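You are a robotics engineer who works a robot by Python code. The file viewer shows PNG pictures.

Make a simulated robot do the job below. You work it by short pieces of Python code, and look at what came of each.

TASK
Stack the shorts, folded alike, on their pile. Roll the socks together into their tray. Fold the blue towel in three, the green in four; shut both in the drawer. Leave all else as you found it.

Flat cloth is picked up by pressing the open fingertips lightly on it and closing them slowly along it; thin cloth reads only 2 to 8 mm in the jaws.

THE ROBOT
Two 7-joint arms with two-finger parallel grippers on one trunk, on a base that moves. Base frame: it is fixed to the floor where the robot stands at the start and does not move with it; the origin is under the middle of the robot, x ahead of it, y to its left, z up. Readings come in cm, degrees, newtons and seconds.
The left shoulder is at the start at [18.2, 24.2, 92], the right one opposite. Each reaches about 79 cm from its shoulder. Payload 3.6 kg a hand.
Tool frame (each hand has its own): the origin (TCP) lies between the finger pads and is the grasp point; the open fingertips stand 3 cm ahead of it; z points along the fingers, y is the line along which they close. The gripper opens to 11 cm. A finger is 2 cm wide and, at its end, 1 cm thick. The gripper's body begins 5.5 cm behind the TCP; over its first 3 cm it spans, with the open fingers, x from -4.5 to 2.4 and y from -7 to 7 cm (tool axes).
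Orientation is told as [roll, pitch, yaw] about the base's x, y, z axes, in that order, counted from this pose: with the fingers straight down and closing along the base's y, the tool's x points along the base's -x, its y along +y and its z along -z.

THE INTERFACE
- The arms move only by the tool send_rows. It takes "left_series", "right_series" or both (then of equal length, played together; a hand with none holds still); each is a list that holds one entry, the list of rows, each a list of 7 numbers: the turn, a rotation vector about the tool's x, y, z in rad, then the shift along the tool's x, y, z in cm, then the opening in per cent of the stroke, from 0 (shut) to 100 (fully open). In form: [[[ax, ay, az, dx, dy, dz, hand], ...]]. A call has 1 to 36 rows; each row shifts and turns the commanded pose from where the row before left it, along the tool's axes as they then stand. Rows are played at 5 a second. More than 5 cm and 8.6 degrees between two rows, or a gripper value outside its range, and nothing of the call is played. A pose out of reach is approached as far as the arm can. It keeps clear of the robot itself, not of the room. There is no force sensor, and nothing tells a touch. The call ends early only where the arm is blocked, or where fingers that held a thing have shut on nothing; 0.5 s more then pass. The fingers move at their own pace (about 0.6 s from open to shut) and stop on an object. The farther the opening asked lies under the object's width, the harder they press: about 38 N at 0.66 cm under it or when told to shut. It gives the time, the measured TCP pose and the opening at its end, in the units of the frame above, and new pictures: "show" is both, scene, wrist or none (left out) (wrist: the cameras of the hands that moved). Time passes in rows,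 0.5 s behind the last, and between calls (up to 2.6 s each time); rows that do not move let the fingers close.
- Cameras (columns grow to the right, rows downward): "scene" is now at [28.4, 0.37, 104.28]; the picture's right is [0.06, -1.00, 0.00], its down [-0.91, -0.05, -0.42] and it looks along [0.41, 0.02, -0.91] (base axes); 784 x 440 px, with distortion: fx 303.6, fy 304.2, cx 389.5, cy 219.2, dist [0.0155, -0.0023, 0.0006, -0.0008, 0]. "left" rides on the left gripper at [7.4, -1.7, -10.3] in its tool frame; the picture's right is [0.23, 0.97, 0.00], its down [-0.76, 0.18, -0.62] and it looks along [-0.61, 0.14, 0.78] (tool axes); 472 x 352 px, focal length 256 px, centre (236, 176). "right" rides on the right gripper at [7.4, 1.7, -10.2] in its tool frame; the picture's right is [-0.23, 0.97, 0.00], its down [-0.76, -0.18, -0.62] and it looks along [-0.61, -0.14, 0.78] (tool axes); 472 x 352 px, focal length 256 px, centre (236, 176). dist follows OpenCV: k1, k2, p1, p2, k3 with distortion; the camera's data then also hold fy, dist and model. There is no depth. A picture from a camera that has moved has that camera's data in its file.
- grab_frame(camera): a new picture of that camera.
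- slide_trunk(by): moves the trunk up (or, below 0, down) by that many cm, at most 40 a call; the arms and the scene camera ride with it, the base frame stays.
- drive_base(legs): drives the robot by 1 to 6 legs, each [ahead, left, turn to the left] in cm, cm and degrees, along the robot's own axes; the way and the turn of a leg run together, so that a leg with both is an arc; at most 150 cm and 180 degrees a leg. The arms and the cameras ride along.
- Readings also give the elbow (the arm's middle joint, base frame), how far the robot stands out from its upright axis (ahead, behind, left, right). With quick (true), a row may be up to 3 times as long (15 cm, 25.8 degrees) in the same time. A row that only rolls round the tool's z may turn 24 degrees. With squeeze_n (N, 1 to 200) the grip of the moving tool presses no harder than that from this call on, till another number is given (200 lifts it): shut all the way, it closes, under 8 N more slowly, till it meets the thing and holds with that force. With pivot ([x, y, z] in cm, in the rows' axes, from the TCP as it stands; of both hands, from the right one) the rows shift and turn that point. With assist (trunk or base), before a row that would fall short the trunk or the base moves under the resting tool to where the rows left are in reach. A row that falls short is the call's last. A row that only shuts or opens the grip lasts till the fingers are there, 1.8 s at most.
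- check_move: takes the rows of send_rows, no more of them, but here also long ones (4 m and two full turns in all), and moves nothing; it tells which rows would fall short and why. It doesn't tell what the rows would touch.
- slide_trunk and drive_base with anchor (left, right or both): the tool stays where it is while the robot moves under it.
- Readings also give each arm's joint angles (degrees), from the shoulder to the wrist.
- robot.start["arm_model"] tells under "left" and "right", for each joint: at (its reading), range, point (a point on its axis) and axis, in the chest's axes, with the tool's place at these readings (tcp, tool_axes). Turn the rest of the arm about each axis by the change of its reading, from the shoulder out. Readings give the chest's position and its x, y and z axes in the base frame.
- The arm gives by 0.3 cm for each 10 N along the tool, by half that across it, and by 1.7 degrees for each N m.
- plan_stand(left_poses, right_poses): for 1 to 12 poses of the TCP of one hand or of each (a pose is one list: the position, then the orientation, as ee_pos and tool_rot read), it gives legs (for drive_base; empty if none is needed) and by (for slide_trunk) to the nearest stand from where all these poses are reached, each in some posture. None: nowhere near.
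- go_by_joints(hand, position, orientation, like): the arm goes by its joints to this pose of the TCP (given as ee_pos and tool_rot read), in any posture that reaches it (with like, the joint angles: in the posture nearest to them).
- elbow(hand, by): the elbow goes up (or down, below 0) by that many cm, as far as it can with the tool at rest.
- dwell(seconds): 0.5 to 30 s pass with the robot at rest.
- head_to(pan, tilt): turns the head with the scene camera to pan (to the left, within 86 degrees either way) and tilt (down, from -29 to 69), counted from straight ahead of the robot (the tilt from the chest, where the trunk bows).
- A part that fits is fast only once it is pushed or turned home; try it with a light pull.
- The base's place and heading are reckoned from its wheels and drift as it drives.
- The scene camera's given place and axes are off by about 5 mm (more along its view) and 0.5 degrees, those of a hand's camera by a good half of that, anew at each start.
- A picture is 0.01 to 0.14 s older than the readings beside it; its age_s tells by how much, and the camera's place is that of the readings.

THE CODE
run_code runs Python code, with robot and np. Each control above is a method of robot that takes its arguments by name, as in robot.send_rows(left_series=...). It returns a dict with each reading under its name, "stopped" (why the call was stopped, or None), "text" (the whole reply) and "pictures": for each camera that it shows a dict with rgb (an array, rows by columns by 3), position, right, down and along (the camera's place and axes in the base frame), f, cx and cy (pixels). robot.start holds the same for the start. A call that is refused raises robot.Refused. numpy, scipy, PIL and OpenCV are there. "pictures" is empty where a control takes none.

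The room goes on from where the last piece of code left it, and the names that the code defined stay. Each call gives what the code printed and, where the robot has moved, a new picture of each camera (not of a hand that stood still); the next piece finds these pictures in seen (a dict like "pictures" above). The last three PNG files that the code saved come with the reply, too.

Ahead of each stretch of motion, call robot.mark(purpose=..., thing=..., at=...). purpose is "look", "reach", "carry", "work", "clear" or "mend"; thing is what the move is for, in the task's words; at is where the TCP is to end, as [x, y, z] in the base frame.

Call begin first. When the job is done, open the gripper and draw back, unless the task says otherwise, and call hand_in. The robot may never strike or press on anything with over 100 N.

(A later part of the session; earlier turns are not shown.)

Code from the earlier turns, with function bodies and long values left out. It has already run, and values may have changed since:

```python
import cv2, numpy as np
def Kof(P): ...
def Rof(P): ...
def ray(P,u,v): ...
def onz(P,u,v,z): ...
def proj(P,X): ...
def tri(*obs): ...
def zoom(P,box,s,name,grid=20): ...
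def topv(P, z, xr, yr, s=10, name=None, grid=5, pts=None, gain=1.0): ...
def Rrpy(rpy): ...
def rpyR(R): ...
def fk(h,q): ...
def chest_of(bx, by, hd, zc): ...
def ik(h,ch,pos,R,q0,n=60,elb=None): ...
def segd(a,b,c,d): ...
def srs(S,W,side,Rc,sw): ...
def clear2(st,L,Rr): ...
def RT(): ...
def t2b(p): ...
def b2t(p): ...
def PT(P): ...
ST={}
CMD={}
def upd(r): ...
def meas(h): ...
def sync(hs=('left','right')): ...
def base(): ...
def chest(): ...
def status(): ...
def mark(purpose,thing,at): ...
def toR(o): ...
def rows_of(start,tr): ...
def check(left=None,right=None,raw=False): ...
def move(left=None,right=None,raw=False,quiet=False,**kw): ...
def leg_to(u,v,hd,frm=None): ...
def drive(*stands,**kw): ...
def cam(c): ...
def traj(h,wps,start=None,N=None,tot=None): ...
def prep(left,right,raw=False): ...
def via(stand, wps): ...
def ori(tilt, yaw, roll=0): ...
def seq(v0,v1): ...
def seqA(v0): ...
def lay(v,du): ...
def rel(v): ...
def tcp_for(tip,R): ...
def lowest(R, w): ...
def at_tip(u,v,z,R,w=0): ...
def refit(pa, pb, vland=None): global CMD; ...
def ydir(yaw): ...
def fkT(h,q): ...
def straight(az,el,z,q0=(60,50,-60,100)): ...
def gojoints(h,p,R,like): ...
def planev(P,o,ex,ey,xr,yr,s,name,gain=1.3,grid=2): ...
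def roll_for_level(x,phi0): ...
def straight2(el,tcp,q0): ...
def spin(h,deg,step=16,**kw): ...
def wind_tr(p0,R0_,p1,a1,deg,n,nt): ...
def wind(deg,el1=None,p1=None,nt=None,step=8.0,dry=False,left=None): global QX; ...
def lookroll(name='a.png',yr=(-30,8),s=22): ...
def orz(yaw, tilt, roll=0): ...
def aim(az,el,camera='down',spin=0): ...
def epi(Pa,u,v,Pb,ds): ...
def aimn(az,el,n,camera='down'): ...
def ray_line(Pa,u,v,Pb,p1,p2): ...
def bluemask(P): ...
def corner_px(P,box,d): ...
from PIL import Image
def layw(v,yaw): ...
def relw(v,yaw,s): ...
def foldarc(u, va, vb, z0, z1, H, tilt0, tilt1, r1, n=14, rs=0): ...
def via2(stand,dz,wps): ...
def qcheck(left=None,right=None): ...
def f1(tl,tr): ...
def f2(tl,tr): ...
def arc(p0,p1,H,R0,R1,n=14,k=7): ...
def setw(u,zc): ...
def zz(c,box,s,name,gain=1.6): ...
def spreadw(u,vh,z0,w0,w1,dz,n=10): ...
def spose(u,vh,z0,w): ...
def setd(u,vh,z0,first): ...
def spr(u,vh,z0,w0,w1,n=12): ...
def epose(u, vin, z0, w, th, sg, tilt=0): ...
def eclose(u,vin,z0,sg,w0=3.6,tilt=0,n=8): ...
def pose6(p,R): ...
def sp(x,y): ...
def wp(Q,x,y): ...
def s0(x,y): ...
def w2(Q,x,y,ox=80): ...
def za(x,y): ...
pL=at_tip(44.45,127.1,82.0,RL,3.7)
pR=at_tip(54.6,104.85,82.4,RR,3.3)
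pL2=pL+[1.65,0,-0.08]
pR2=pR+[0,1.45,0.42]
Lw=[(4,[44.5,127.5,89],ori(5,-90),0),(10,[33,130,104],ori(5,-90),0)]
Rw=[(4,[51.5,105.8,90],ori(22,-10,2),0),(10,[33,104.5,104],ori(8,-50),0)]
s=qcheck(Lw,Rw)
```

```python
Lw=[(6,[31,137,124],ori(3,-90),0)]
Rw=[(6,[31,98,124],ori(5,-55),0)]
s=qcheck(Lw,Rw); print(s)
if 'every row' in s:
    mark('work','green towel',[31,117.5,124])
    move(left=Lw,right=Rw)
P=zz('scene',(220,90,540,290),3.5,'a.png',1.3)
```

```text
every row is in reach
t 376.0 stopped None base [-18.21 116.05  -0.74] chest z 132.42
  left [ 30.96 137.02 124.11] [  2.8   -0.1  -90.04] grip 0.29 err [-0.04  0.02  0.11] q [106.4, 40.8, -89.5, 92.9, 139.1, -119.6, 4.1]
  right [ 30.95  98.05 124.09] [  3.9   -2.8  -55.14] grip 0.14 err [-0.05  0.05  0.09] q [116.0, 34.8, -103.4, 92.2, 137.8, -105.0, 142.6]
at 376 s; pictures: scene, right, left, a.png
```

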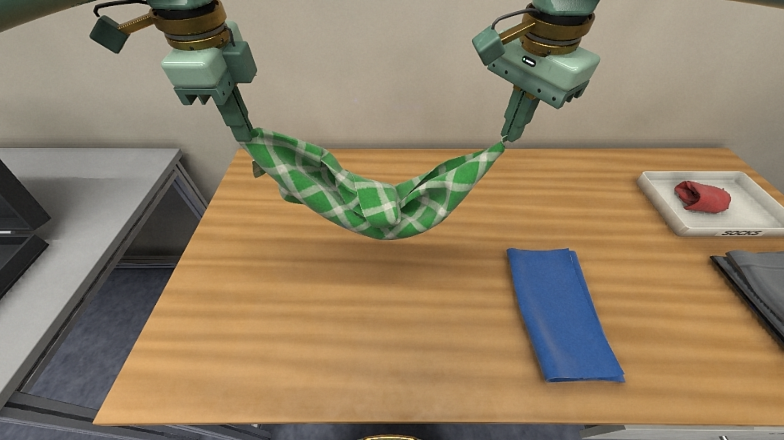

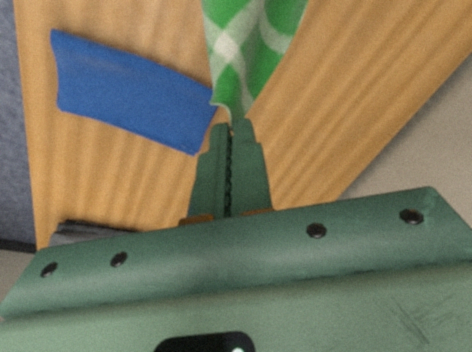

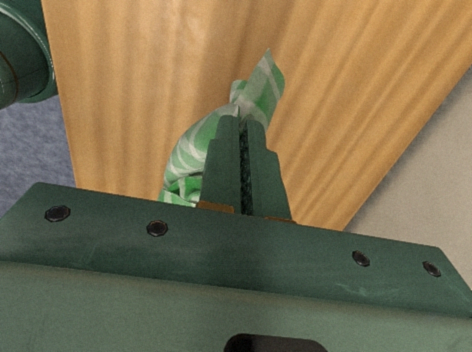

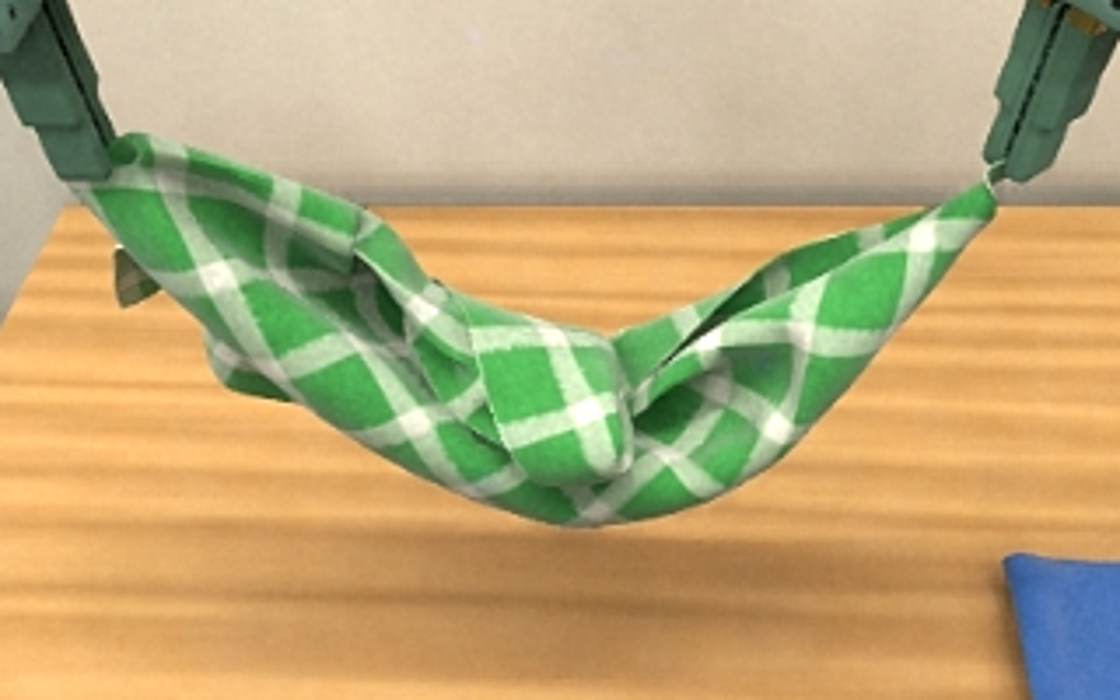

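```python
Lw=[(9,[29,124,100],ori(8,-90),0)]
Rw=[(9,[29,113,130],ori(5,-30),0)]
s=qcheck(Lw,Rw); print(s)
if 'every row' in s:
    mark('mend','green towel',[28,113,147])
    move(left=Lw,right=Rw,quiet=True)
    upd(robot.slide_trunk(by=17)); sync(); status()
    p=CMD['left'][0]
    Lw=[(2,p+[0,0.5,0],None,35),(6,p+[-3,14,2],ori(15,-90),45)]
    s=qcheck(Lw); print(s)
    if 'every row' in s: move(left=Lw)
```

```text
every row is in reach
t 383.1 stopped None base [-18.21 116.05  -0.74] chest z 149.47
  left [ 28.85 124.15 117.04] [  7.8    0.2  -90.14] grip 0.29 err [0. 0. 0.] q [73.2, 22.6, -90.9, 88.5, 95.5, -95.3, 7.7]
  right [ 29.   112.95 147.04] [  2.6   -4.2  -30.04] grip 0.14 err [0. 0. 0.] q [120.3, 10.1, -104.1, 74.9, 149.9, -106.3, 124.2]
every row is in reach
t 385.4 stopped None base [-18.21 116.05  -0.74] chest z 149.45
  left [ 25.87 138.03 119.06] [ 14.9   -0.2  -89.74] grip 5.0 err [ 0.02 -0.12  0.02] q [71.6, 50.0, -89.1, 111.3, 86.5, -89.7, 2.6]
  right [ 29.02 112.89 147.09] [  2.6   -4.2  -30.04] grip 0.14 err [ 0.02 -0.07  0.05] q [120.3, 10.0, -104.1, 74.9, 150.0, -106.3, 124.2]
at 386 s; pictures: scene, right, left
```

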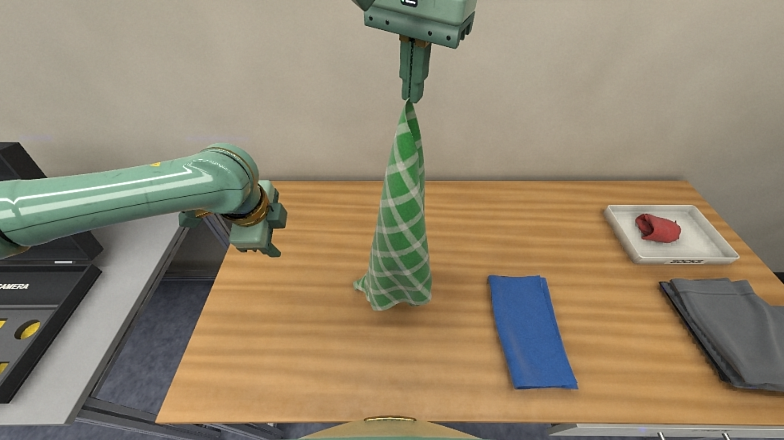

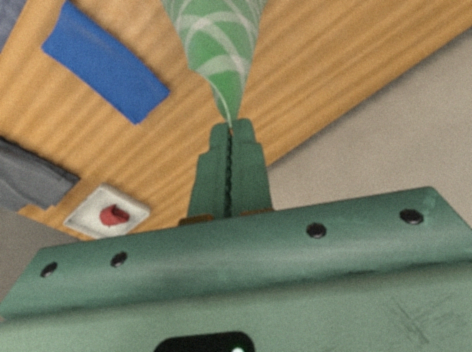

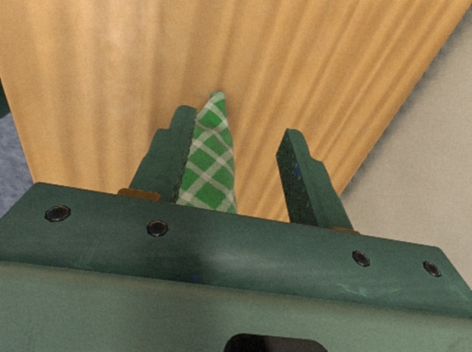

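```python
P=zz('scene',(330,85,470,325),5,'a.png',1.3); zz('left',(150,70,300,220),5,'left.png',1.3); zz('right',(130,0,340,160),4,'right.png',1.3);
```

```text
at 389 s; pictures: a.png, left.png, right.png
```

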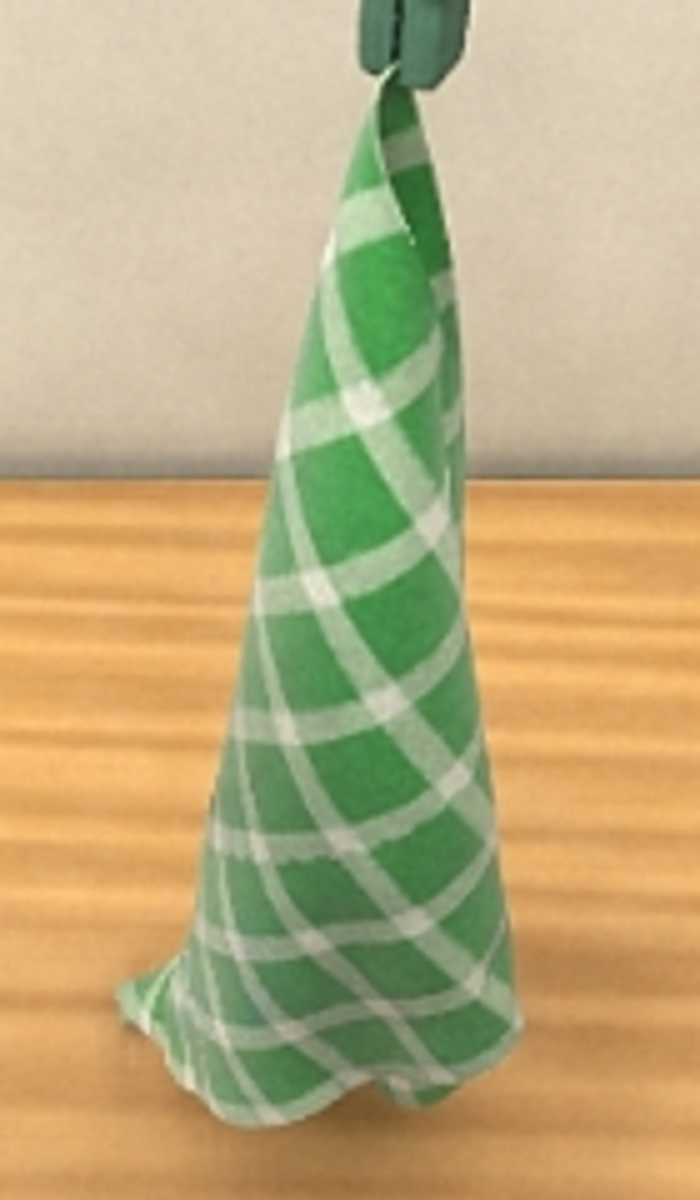

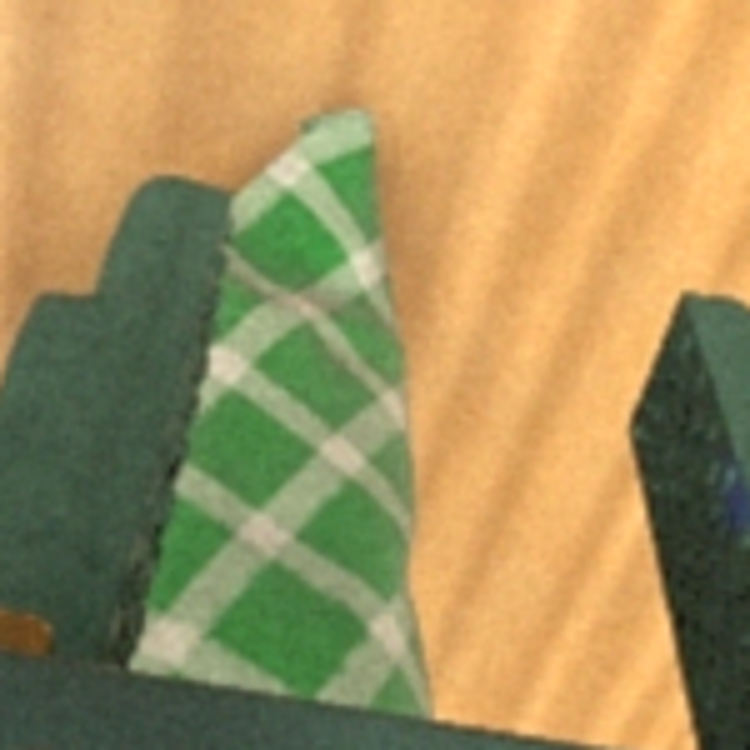

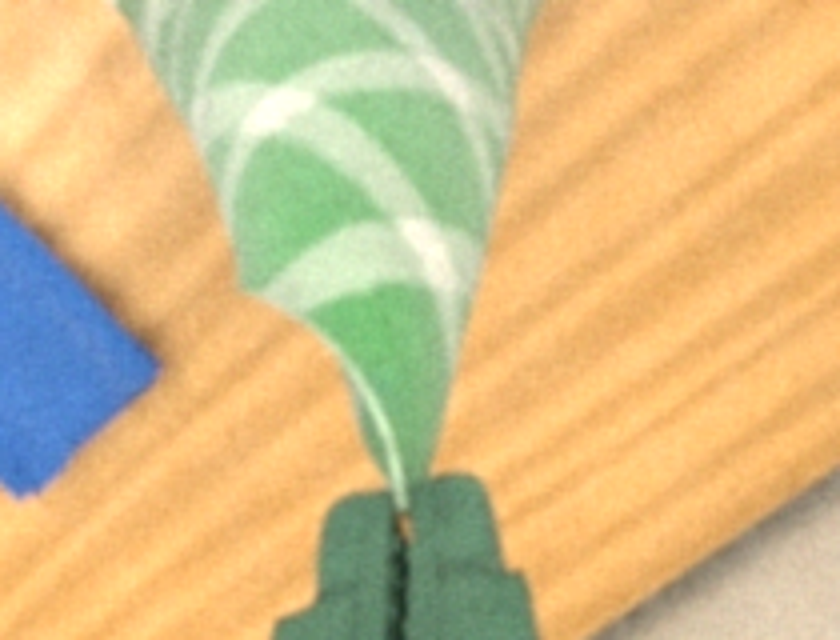

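```python
print(ST["right joints allow a turn about the tool's z of"])
n=30
p,R=CMD['right']
Rw=[(n/6,p,ori(5*(1-i/6),-30+225*i/6),0) for i in range(1,7)]
for az,el in[(-60,-10),(-70,-15),(-50,-15)]:
    Lw=[(n,[19,133,116],aim(az,el,'down'),45)]
    print(az,el,qcheck(Lw,Rw))
Lw=[(n,[19,133,116],aim(-60,-10,'up'),45)]; print(qcheck(Lw,Rw))
```

```text
[60.0, -340.0]
-60 -10 every row is in reach
-70 -15 every row is in reach
-50 -15 every row is in reach
every row is in reach
at 392 s; pictures: scene
```

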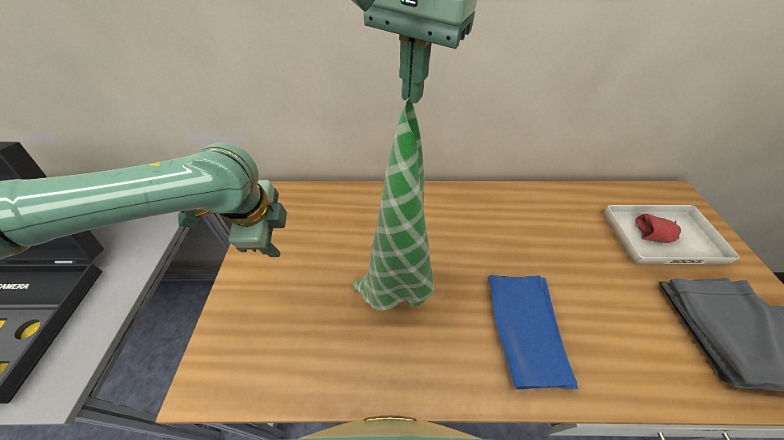

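```python
Lw=[(n,[20,132,116],aim(-65,-12,'down'),45)]
mark('reach','green towel',[25,116,114])
move(left=Lw,right=Rw)
```

```text
t 398.2 stopped None base [-18.21 116.05  -0.74] chest z 149.4
  left [ 20.   131.96 116.06] [  0.9  -78.2  -65.84] grip 5.0 err [-0.   -0.04  0.06] q [7.9, 52.7, -41.3, 104.5, 146.0, -30.4, -92.4]
  right [ 29.01 112.98 147.07] [   0.     -0.1  -165.04] grip 0.14 err [0.02 0.02 0.03] q [100.8, 7.6, -73.3, 69.1, 150.0, -143.1, -75.8]
at 398 s; pictures: scene, right, left
```

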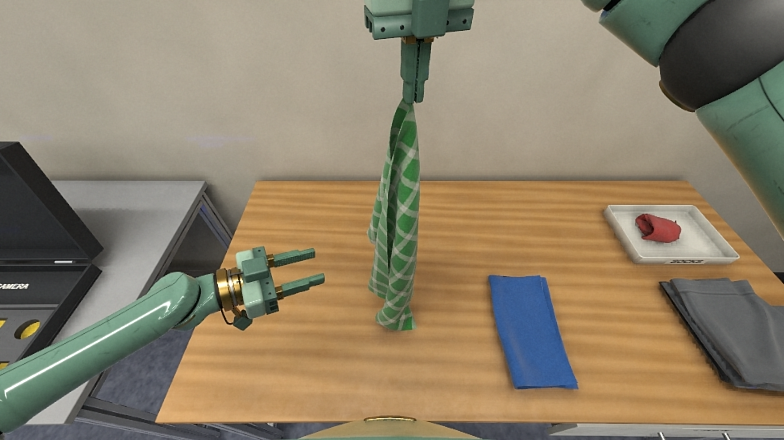

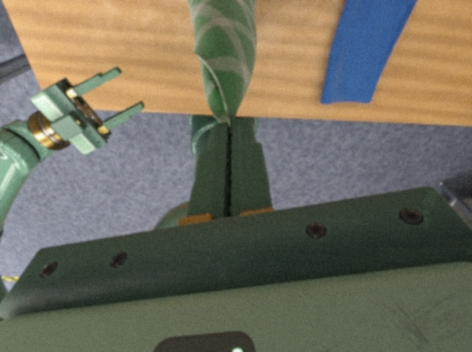

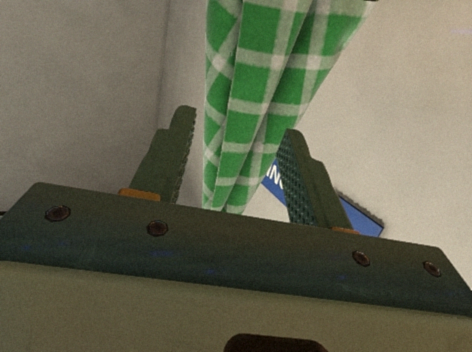

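```python
P=zz('scene',(330,85,470,325),5,'a.png',1.3); PL=zz('left',(0,0,472,352),2,'left.png',1.3);
```

```text
at 400 s; pictures: a.png, left.png
```

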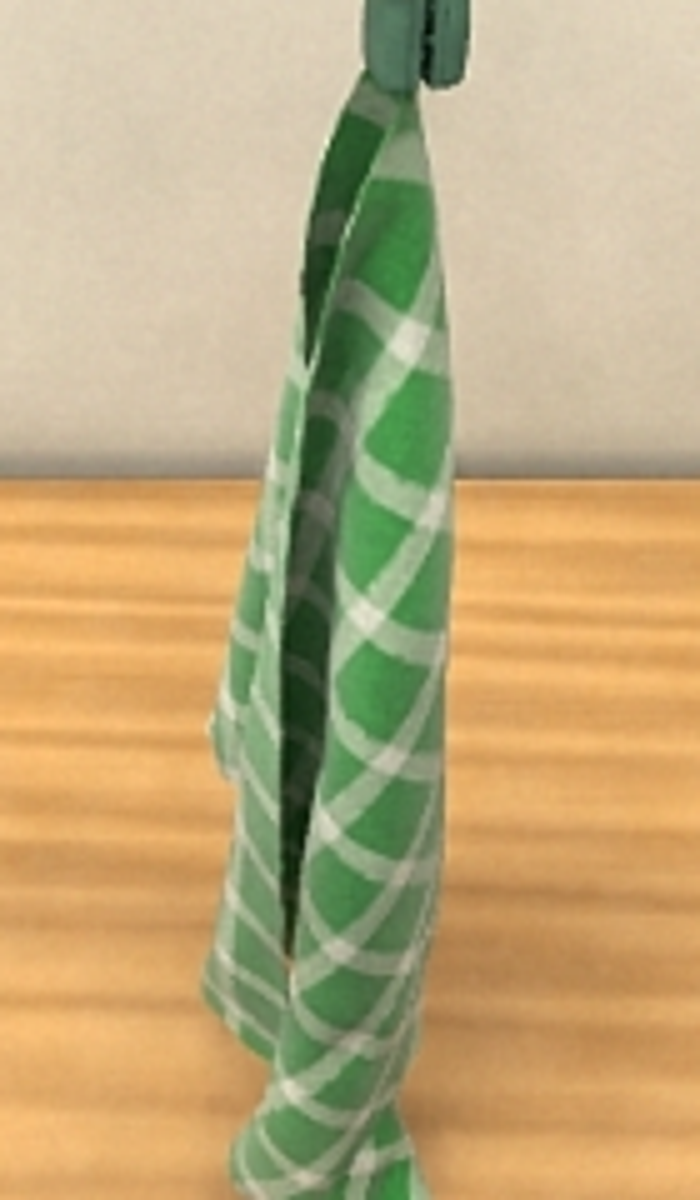

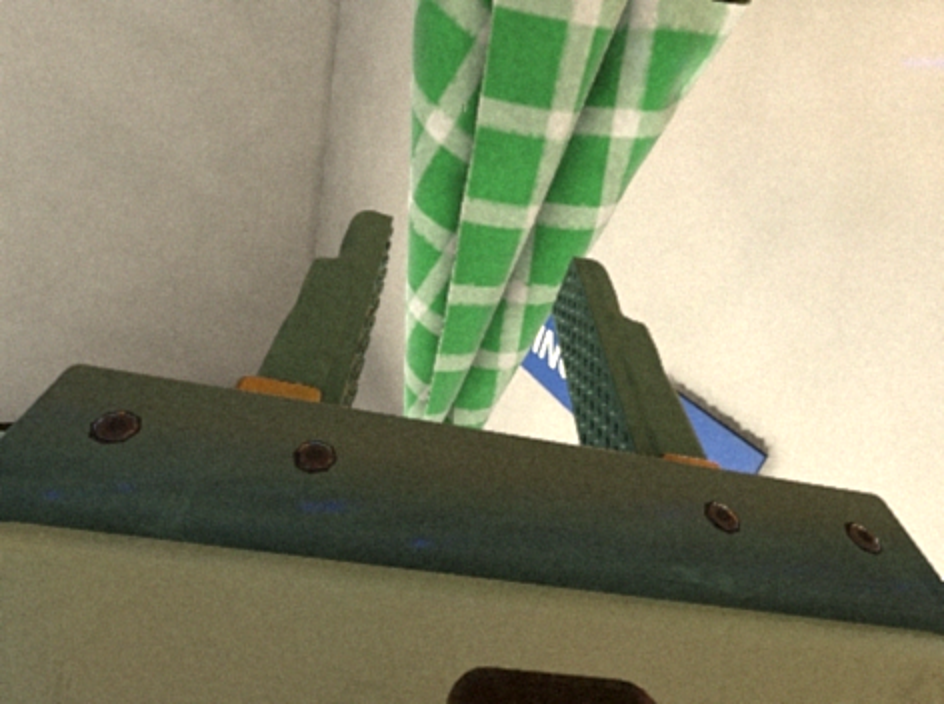

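```python
planev(P,np.array([28,0,0.]),np.array([0,-1.,0]),np.array([0,0,1.]),(-128,-100),(84,146),16,'a.png',1.3,2)
planev(PL,np.array([0,116.,0]),np.array([1.,0,0]),np.array([0,0,1.]),(14,44),(95,140),18,'left.png',1.3,2)
print(P['position'],PL['position'])
zz(P,(350,200,440,345),8,'b.png',1.4);
```

```text
[ -9.12 116.22 164.33] [ 13.44 141.8  110.92]
at 400 s; pictures: a.png, left.png, b.png
```

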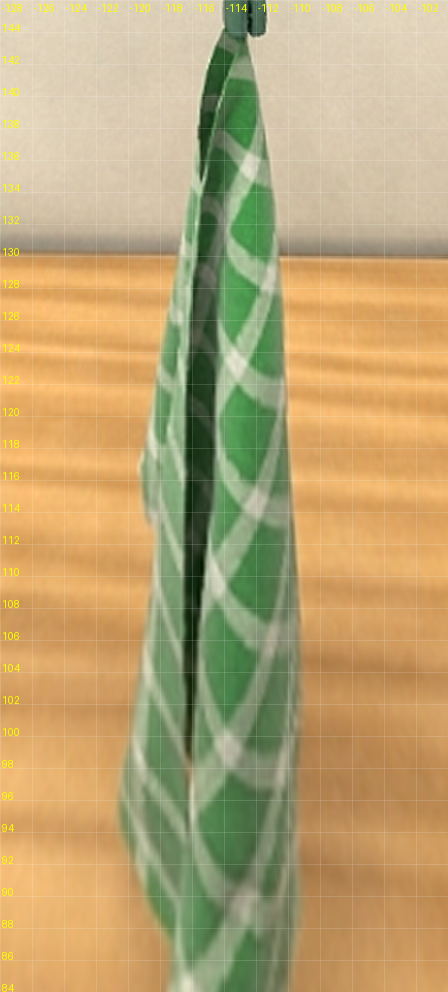

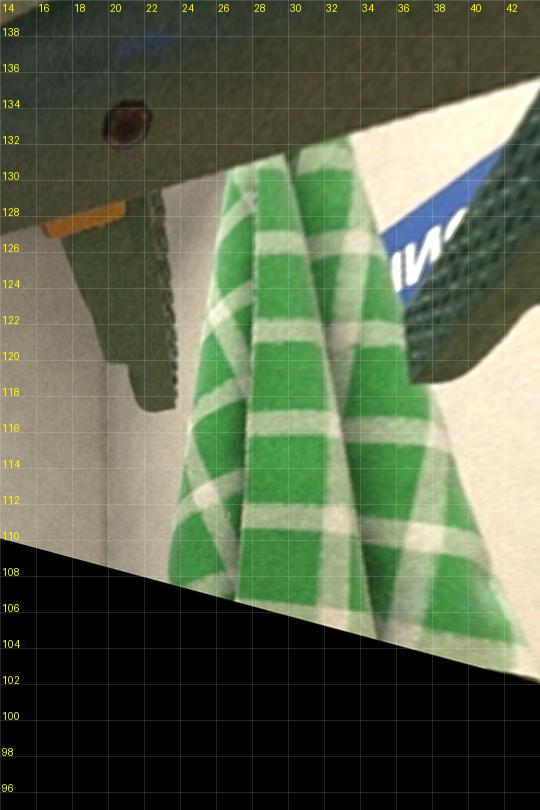

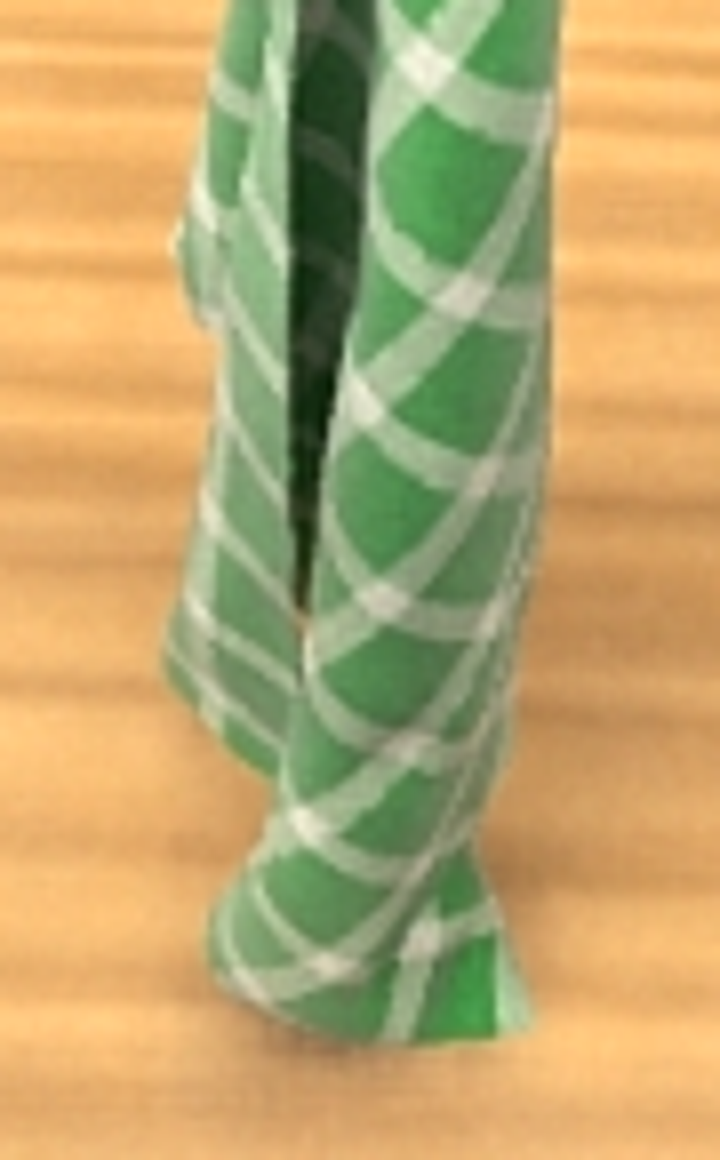

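```python
Rw=[(10,[27,113,158],ori(40,195),0)]
Lw=[(10,[15,127,105],aim(-38,-30,'down'),40)]
s=qcheck(Lw,Rw); print(s); print(qcheck(Lw+[(5,[27,117,100],aim(-38,-30,'down'),40)],Rw))
if 'every row' in s:
    mark('reach','green towel',[27,117,100])
    move(left=Lw,right=Rw)
```

```text
every row is in reach
every row is in reach
t 403.3 stopped None base [-18.21 116.06  -0.74] chest z 149.4
  left [ 15.   126.99 105.04] [  0.3  -60.2  -38.24] grip 4.39 err [ 0.   -0.01  0.04] q [19.2, 47.0, -79.5, 109.8, 131.6, 36.4, -107.1]
  right [ 26.91 113.13 158.12] [  12.5    38.3  -160.54] grip 0.14 err [-0.09  0.13  0.12] q [109.0, 13.5, -67.5, 96.8, 123.4, -138.7, -66.8]
at 403 s; pictures: scene, right, left
```

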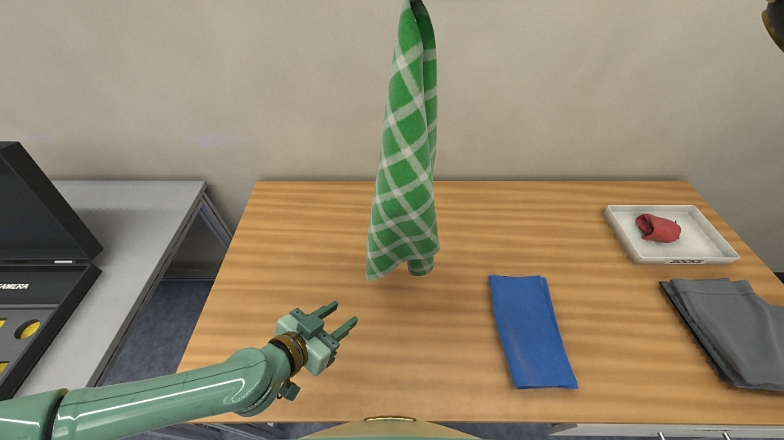

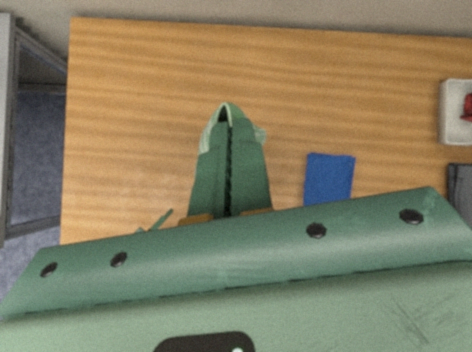

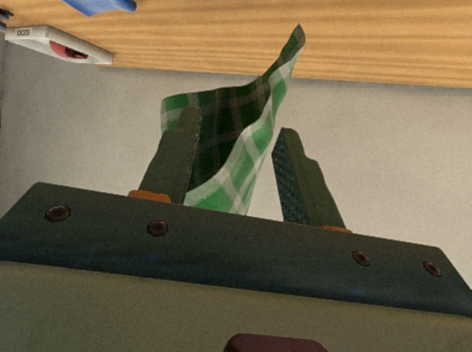

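```python
P=zz('scene',(330,130,470,330),6,'a.png',1.3); PL=zz('left',(60,0,420,240),3,'left.png',1.3);
```

```text
at 405 s; pictures: a.png, left.png
```

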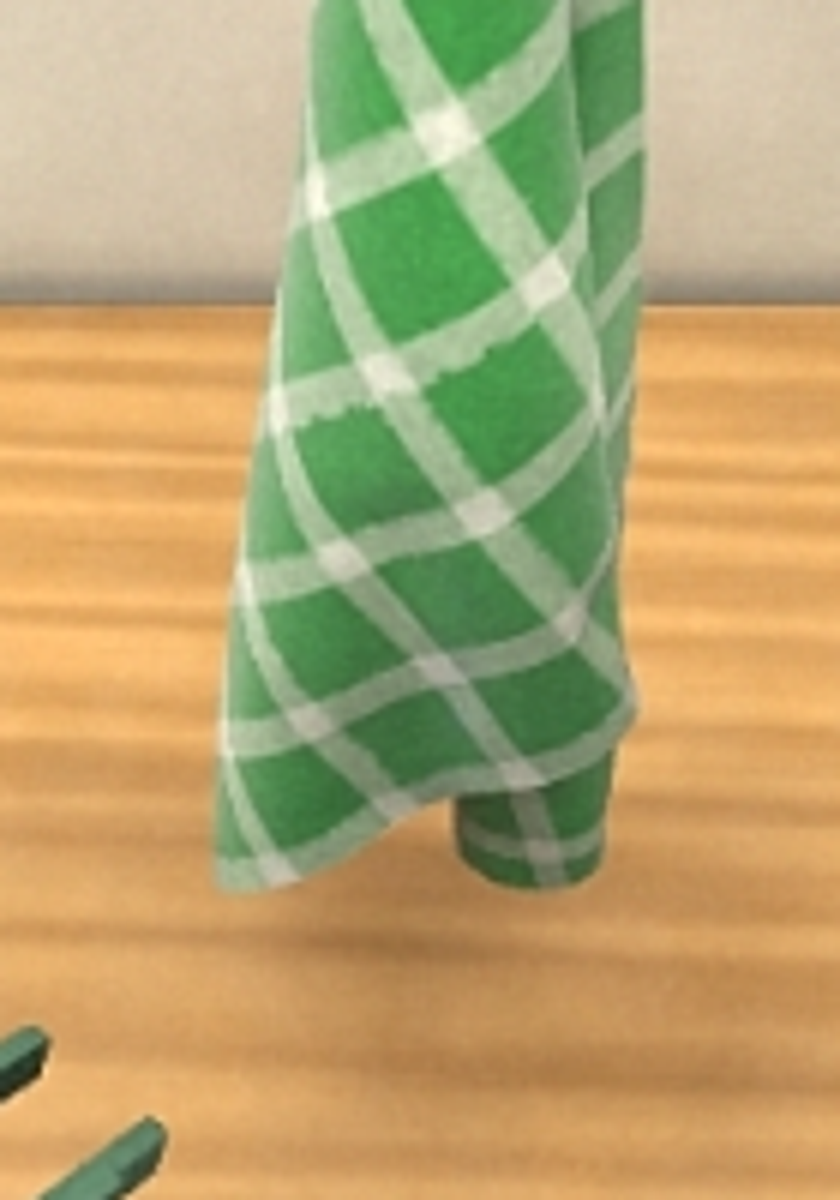

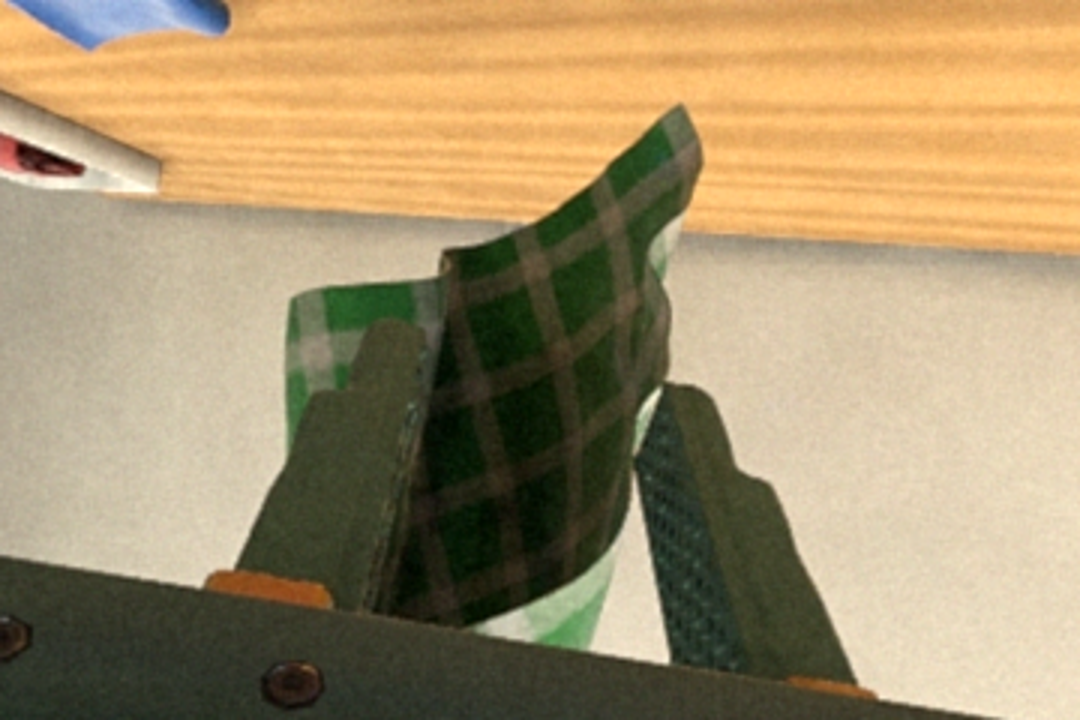

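```python
Rw=[(10,[20,118,157],ori(0,195),0)]
Lw=[(10,[9,131,106],aim(-38,-35,'down'),40)]
b=base()
print(qcheck(via2(b,9,Lw+[(5,[19,122,97.5],aim(-38,-40,'down'),40)]),via2(b,9,Rw)))
```

```text
every row is in reach
at 408 s; pictures: scene
```

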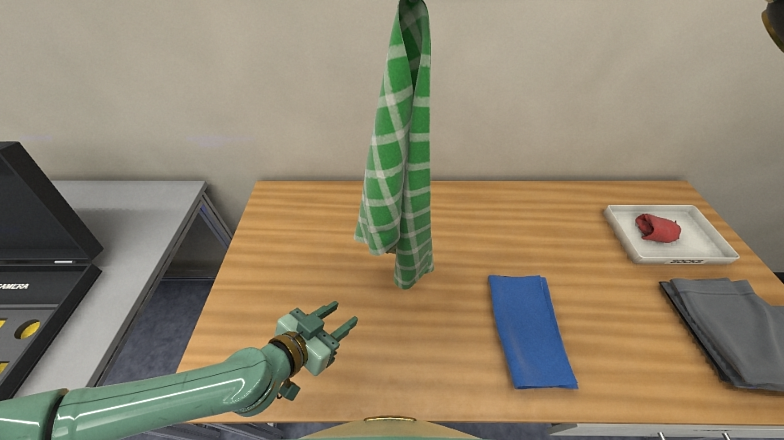

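```python
def film(n,dt,box=(330,0,480,320),c='scene',s=1.2,name='a.png'):
    ims=[]
    for i in range(n):
        upd(robot.dwell(seconds=dt)); Q=cam(c); ims.append(np.asarray(Q['rgb'])[box[1]:box[3],box[0]:box[2]])
    im=Image.fromarray(np.hstack(ims).astype(np.uint8)); im.resize((int(im.width*s),int(im.height*s)),Image.BICUBIC).save(name); print(ST['time'])
film(8,1.0)
```

```text
418.2
at 418 s; pictures: scene, a.png
```

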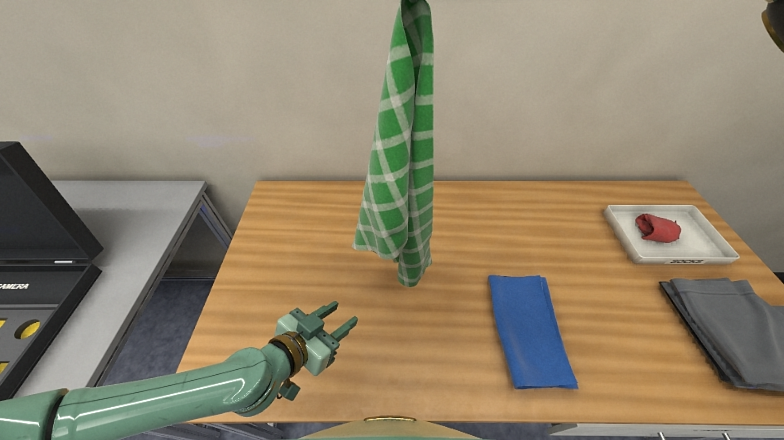

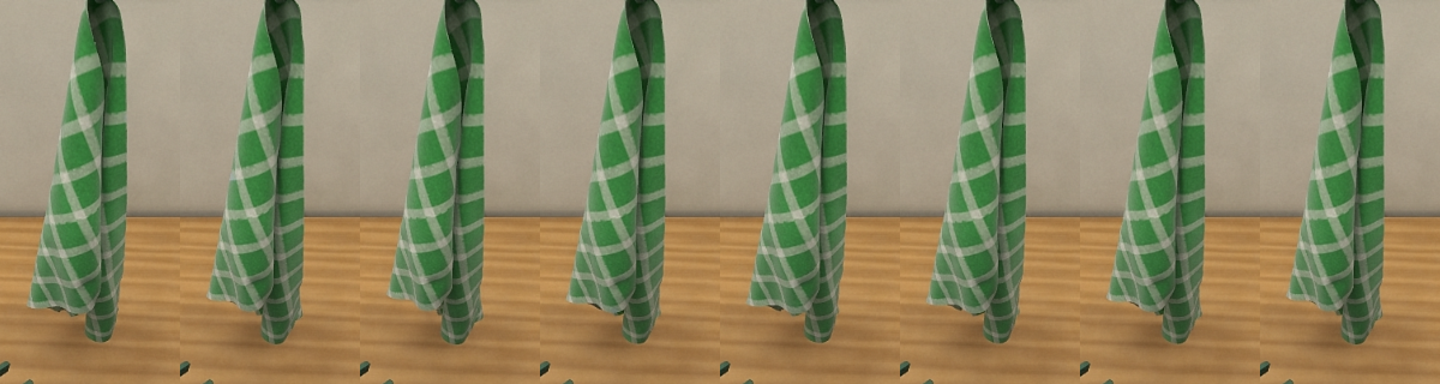

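```python
upd(robot.dwell(seconds=6))
P=zz('scene',(330,130,470,330),6,'a.png',1.3); PL=zz('left',(60,0,420,240),3,'left.png',1.6);
```

```text
at 424 s; pictures: scene, a.png, left.png
```

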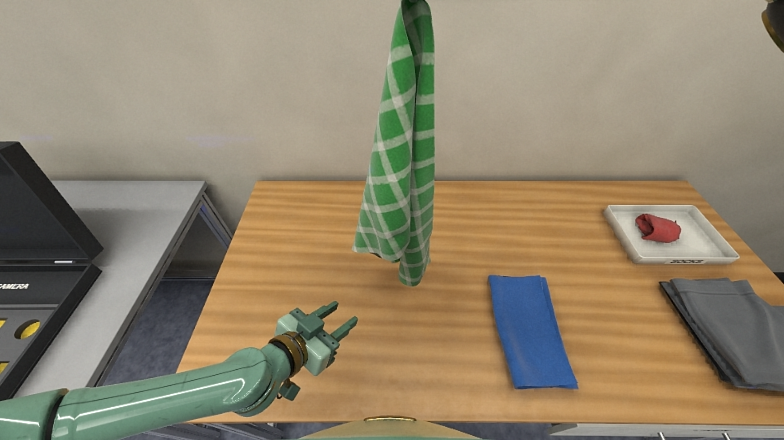

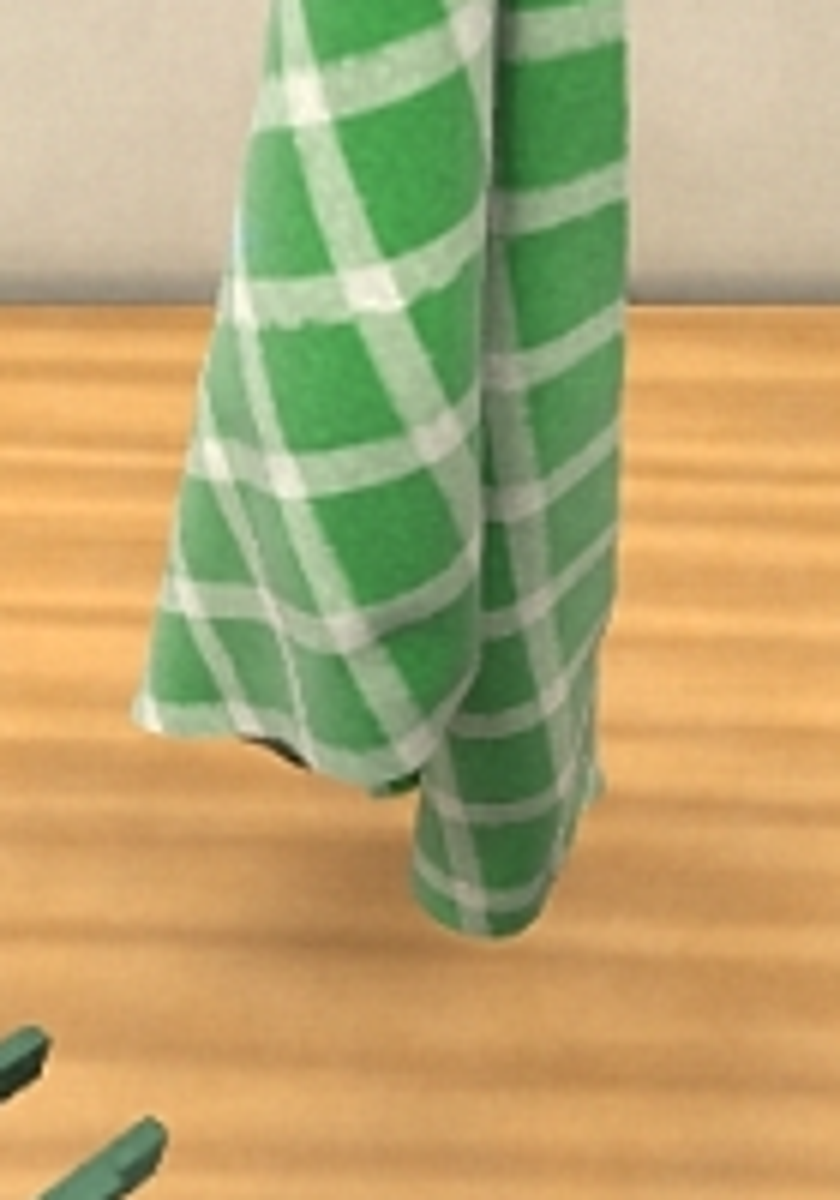

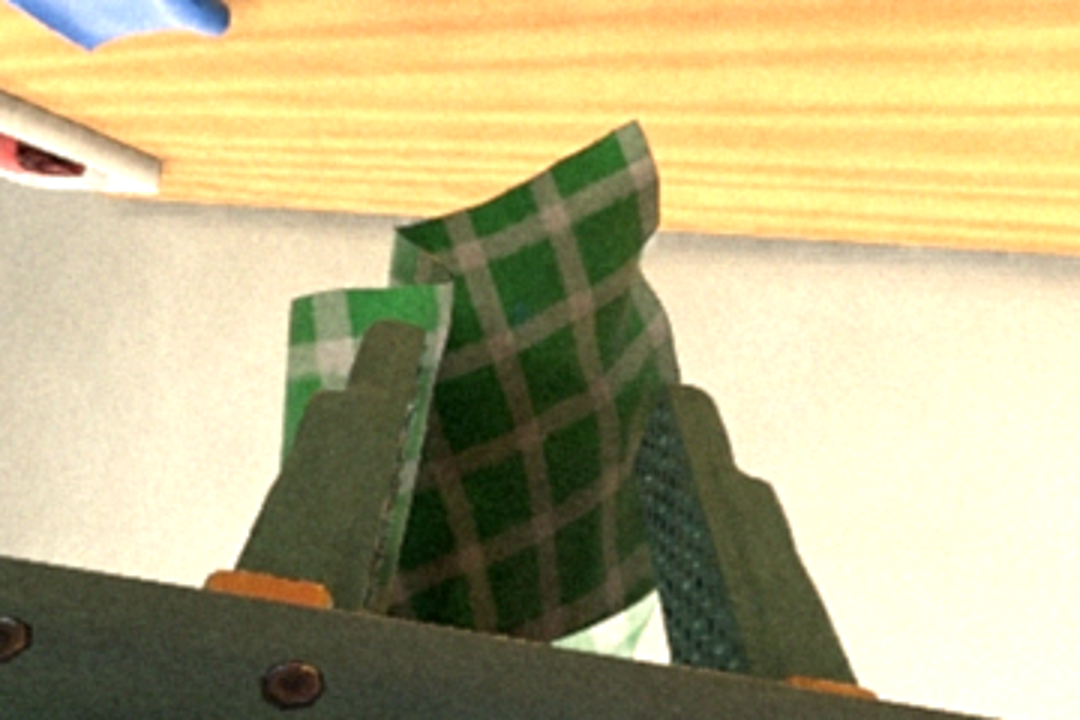

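```python
mark('reach','green towel',[19,122,98])
upd(robot.slide_trunk(by=9,anchor='both')); sync(); status()
Rw=[(14,[21,117,157],ori(0,190),0)]
Lw=[(14,[9,131,106],aim(-38,-35,'down'),40)]
s=qcheck(Lw,Rw); print(s)
if 'every row' in s:
    move(left=Lw,right=Rw)
    film(7,1.5,box=(320,0,490,360))
```

```text
t 426.2 stopped None base [-18.21 116.05  -0.74] chest z 158.42
  left [ 14.98 126.93 105.03] [  0.3  -60.1  -38.44] grip 4.39 err [0. 0. 0.] q [7.9, 35.4, -67.9, 86.9, 108.5, 20.7, -84.7]
  right [ 26.95 113.02 158.03] [  12.3    38.3  -160.74] grip 0.14 err [0. 0. 0.] q [96.9, 16.0, -70.6, 107.3, 111.6, -134.9, -63.8]
every row is in reach
t 429.8 stopped None base [-18.21 116.05  -0.74] chest z 158.39
  left [  8.98 131.   105.99] [ -0.3  -55.   -37.74] grip 4.39 err [-0.02 -0.   -0.01] q [4.5, 46.2, -72.7, 99.1, 115.5, 27.8, -92.9]
  right [ 21.   117.02 157.11] [   0.3     0.2  -169.84] grip 0.14 err [-0.    0.02  0.11] q [106.8, 7.6, -78.4, 84.3, 154.2, -132.8, -61.7]
441.7
at 442 s; pictures: scene, right, left, a.png
```

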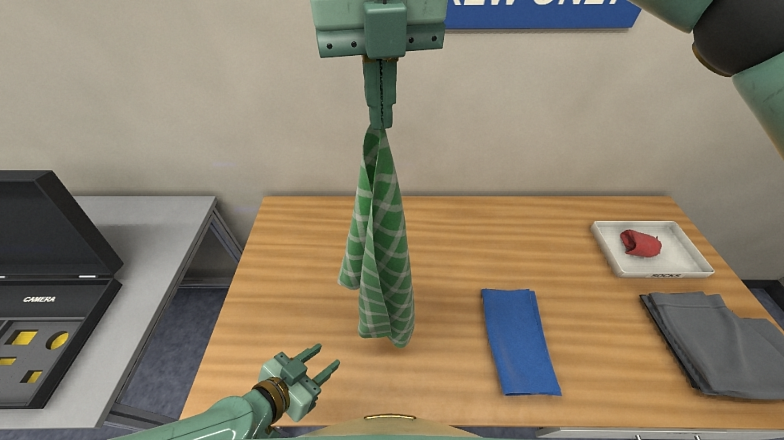

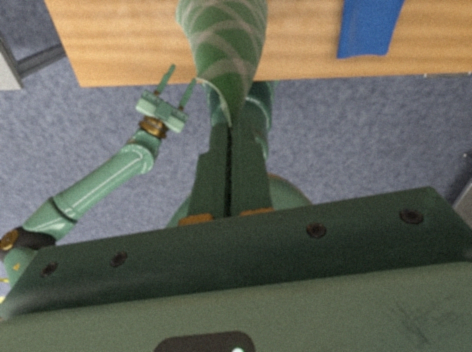

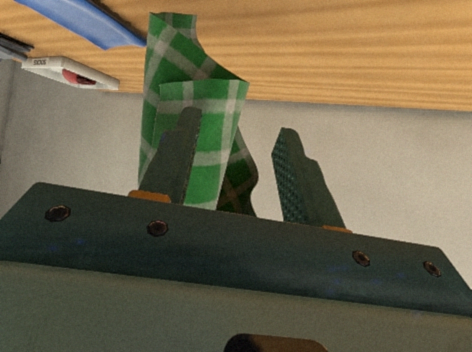

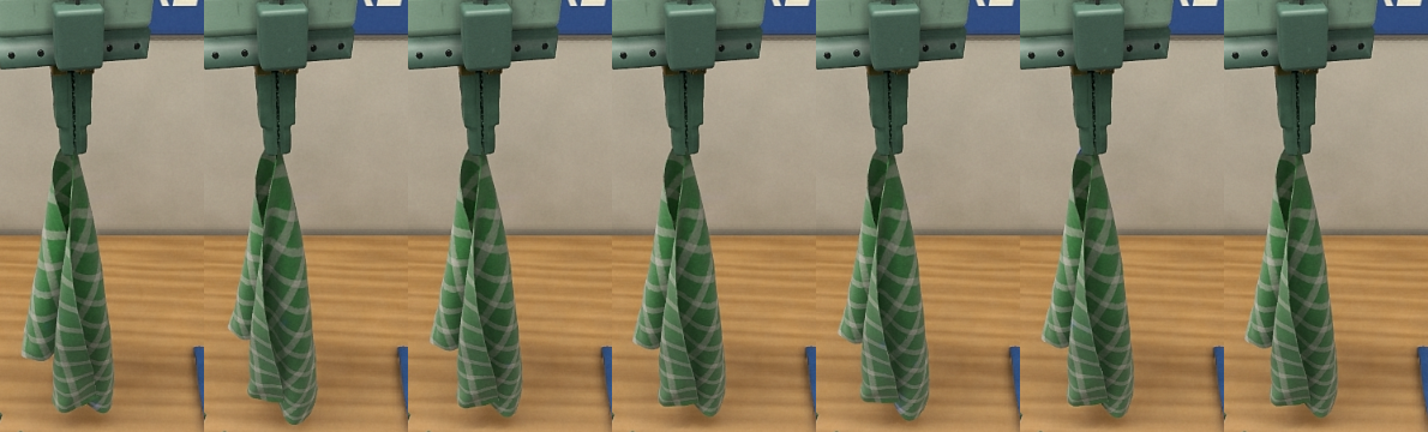

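```python
upd(robot.dwell(seconds=3))
P=zz('scene',(330,240,430,360),9,'a.png',1.4); PL=zz('left',(110,0,310,220),4.5,'left.png',1.4);
```

```text
at 445 s; pictures: scene, a.png, left.png
```

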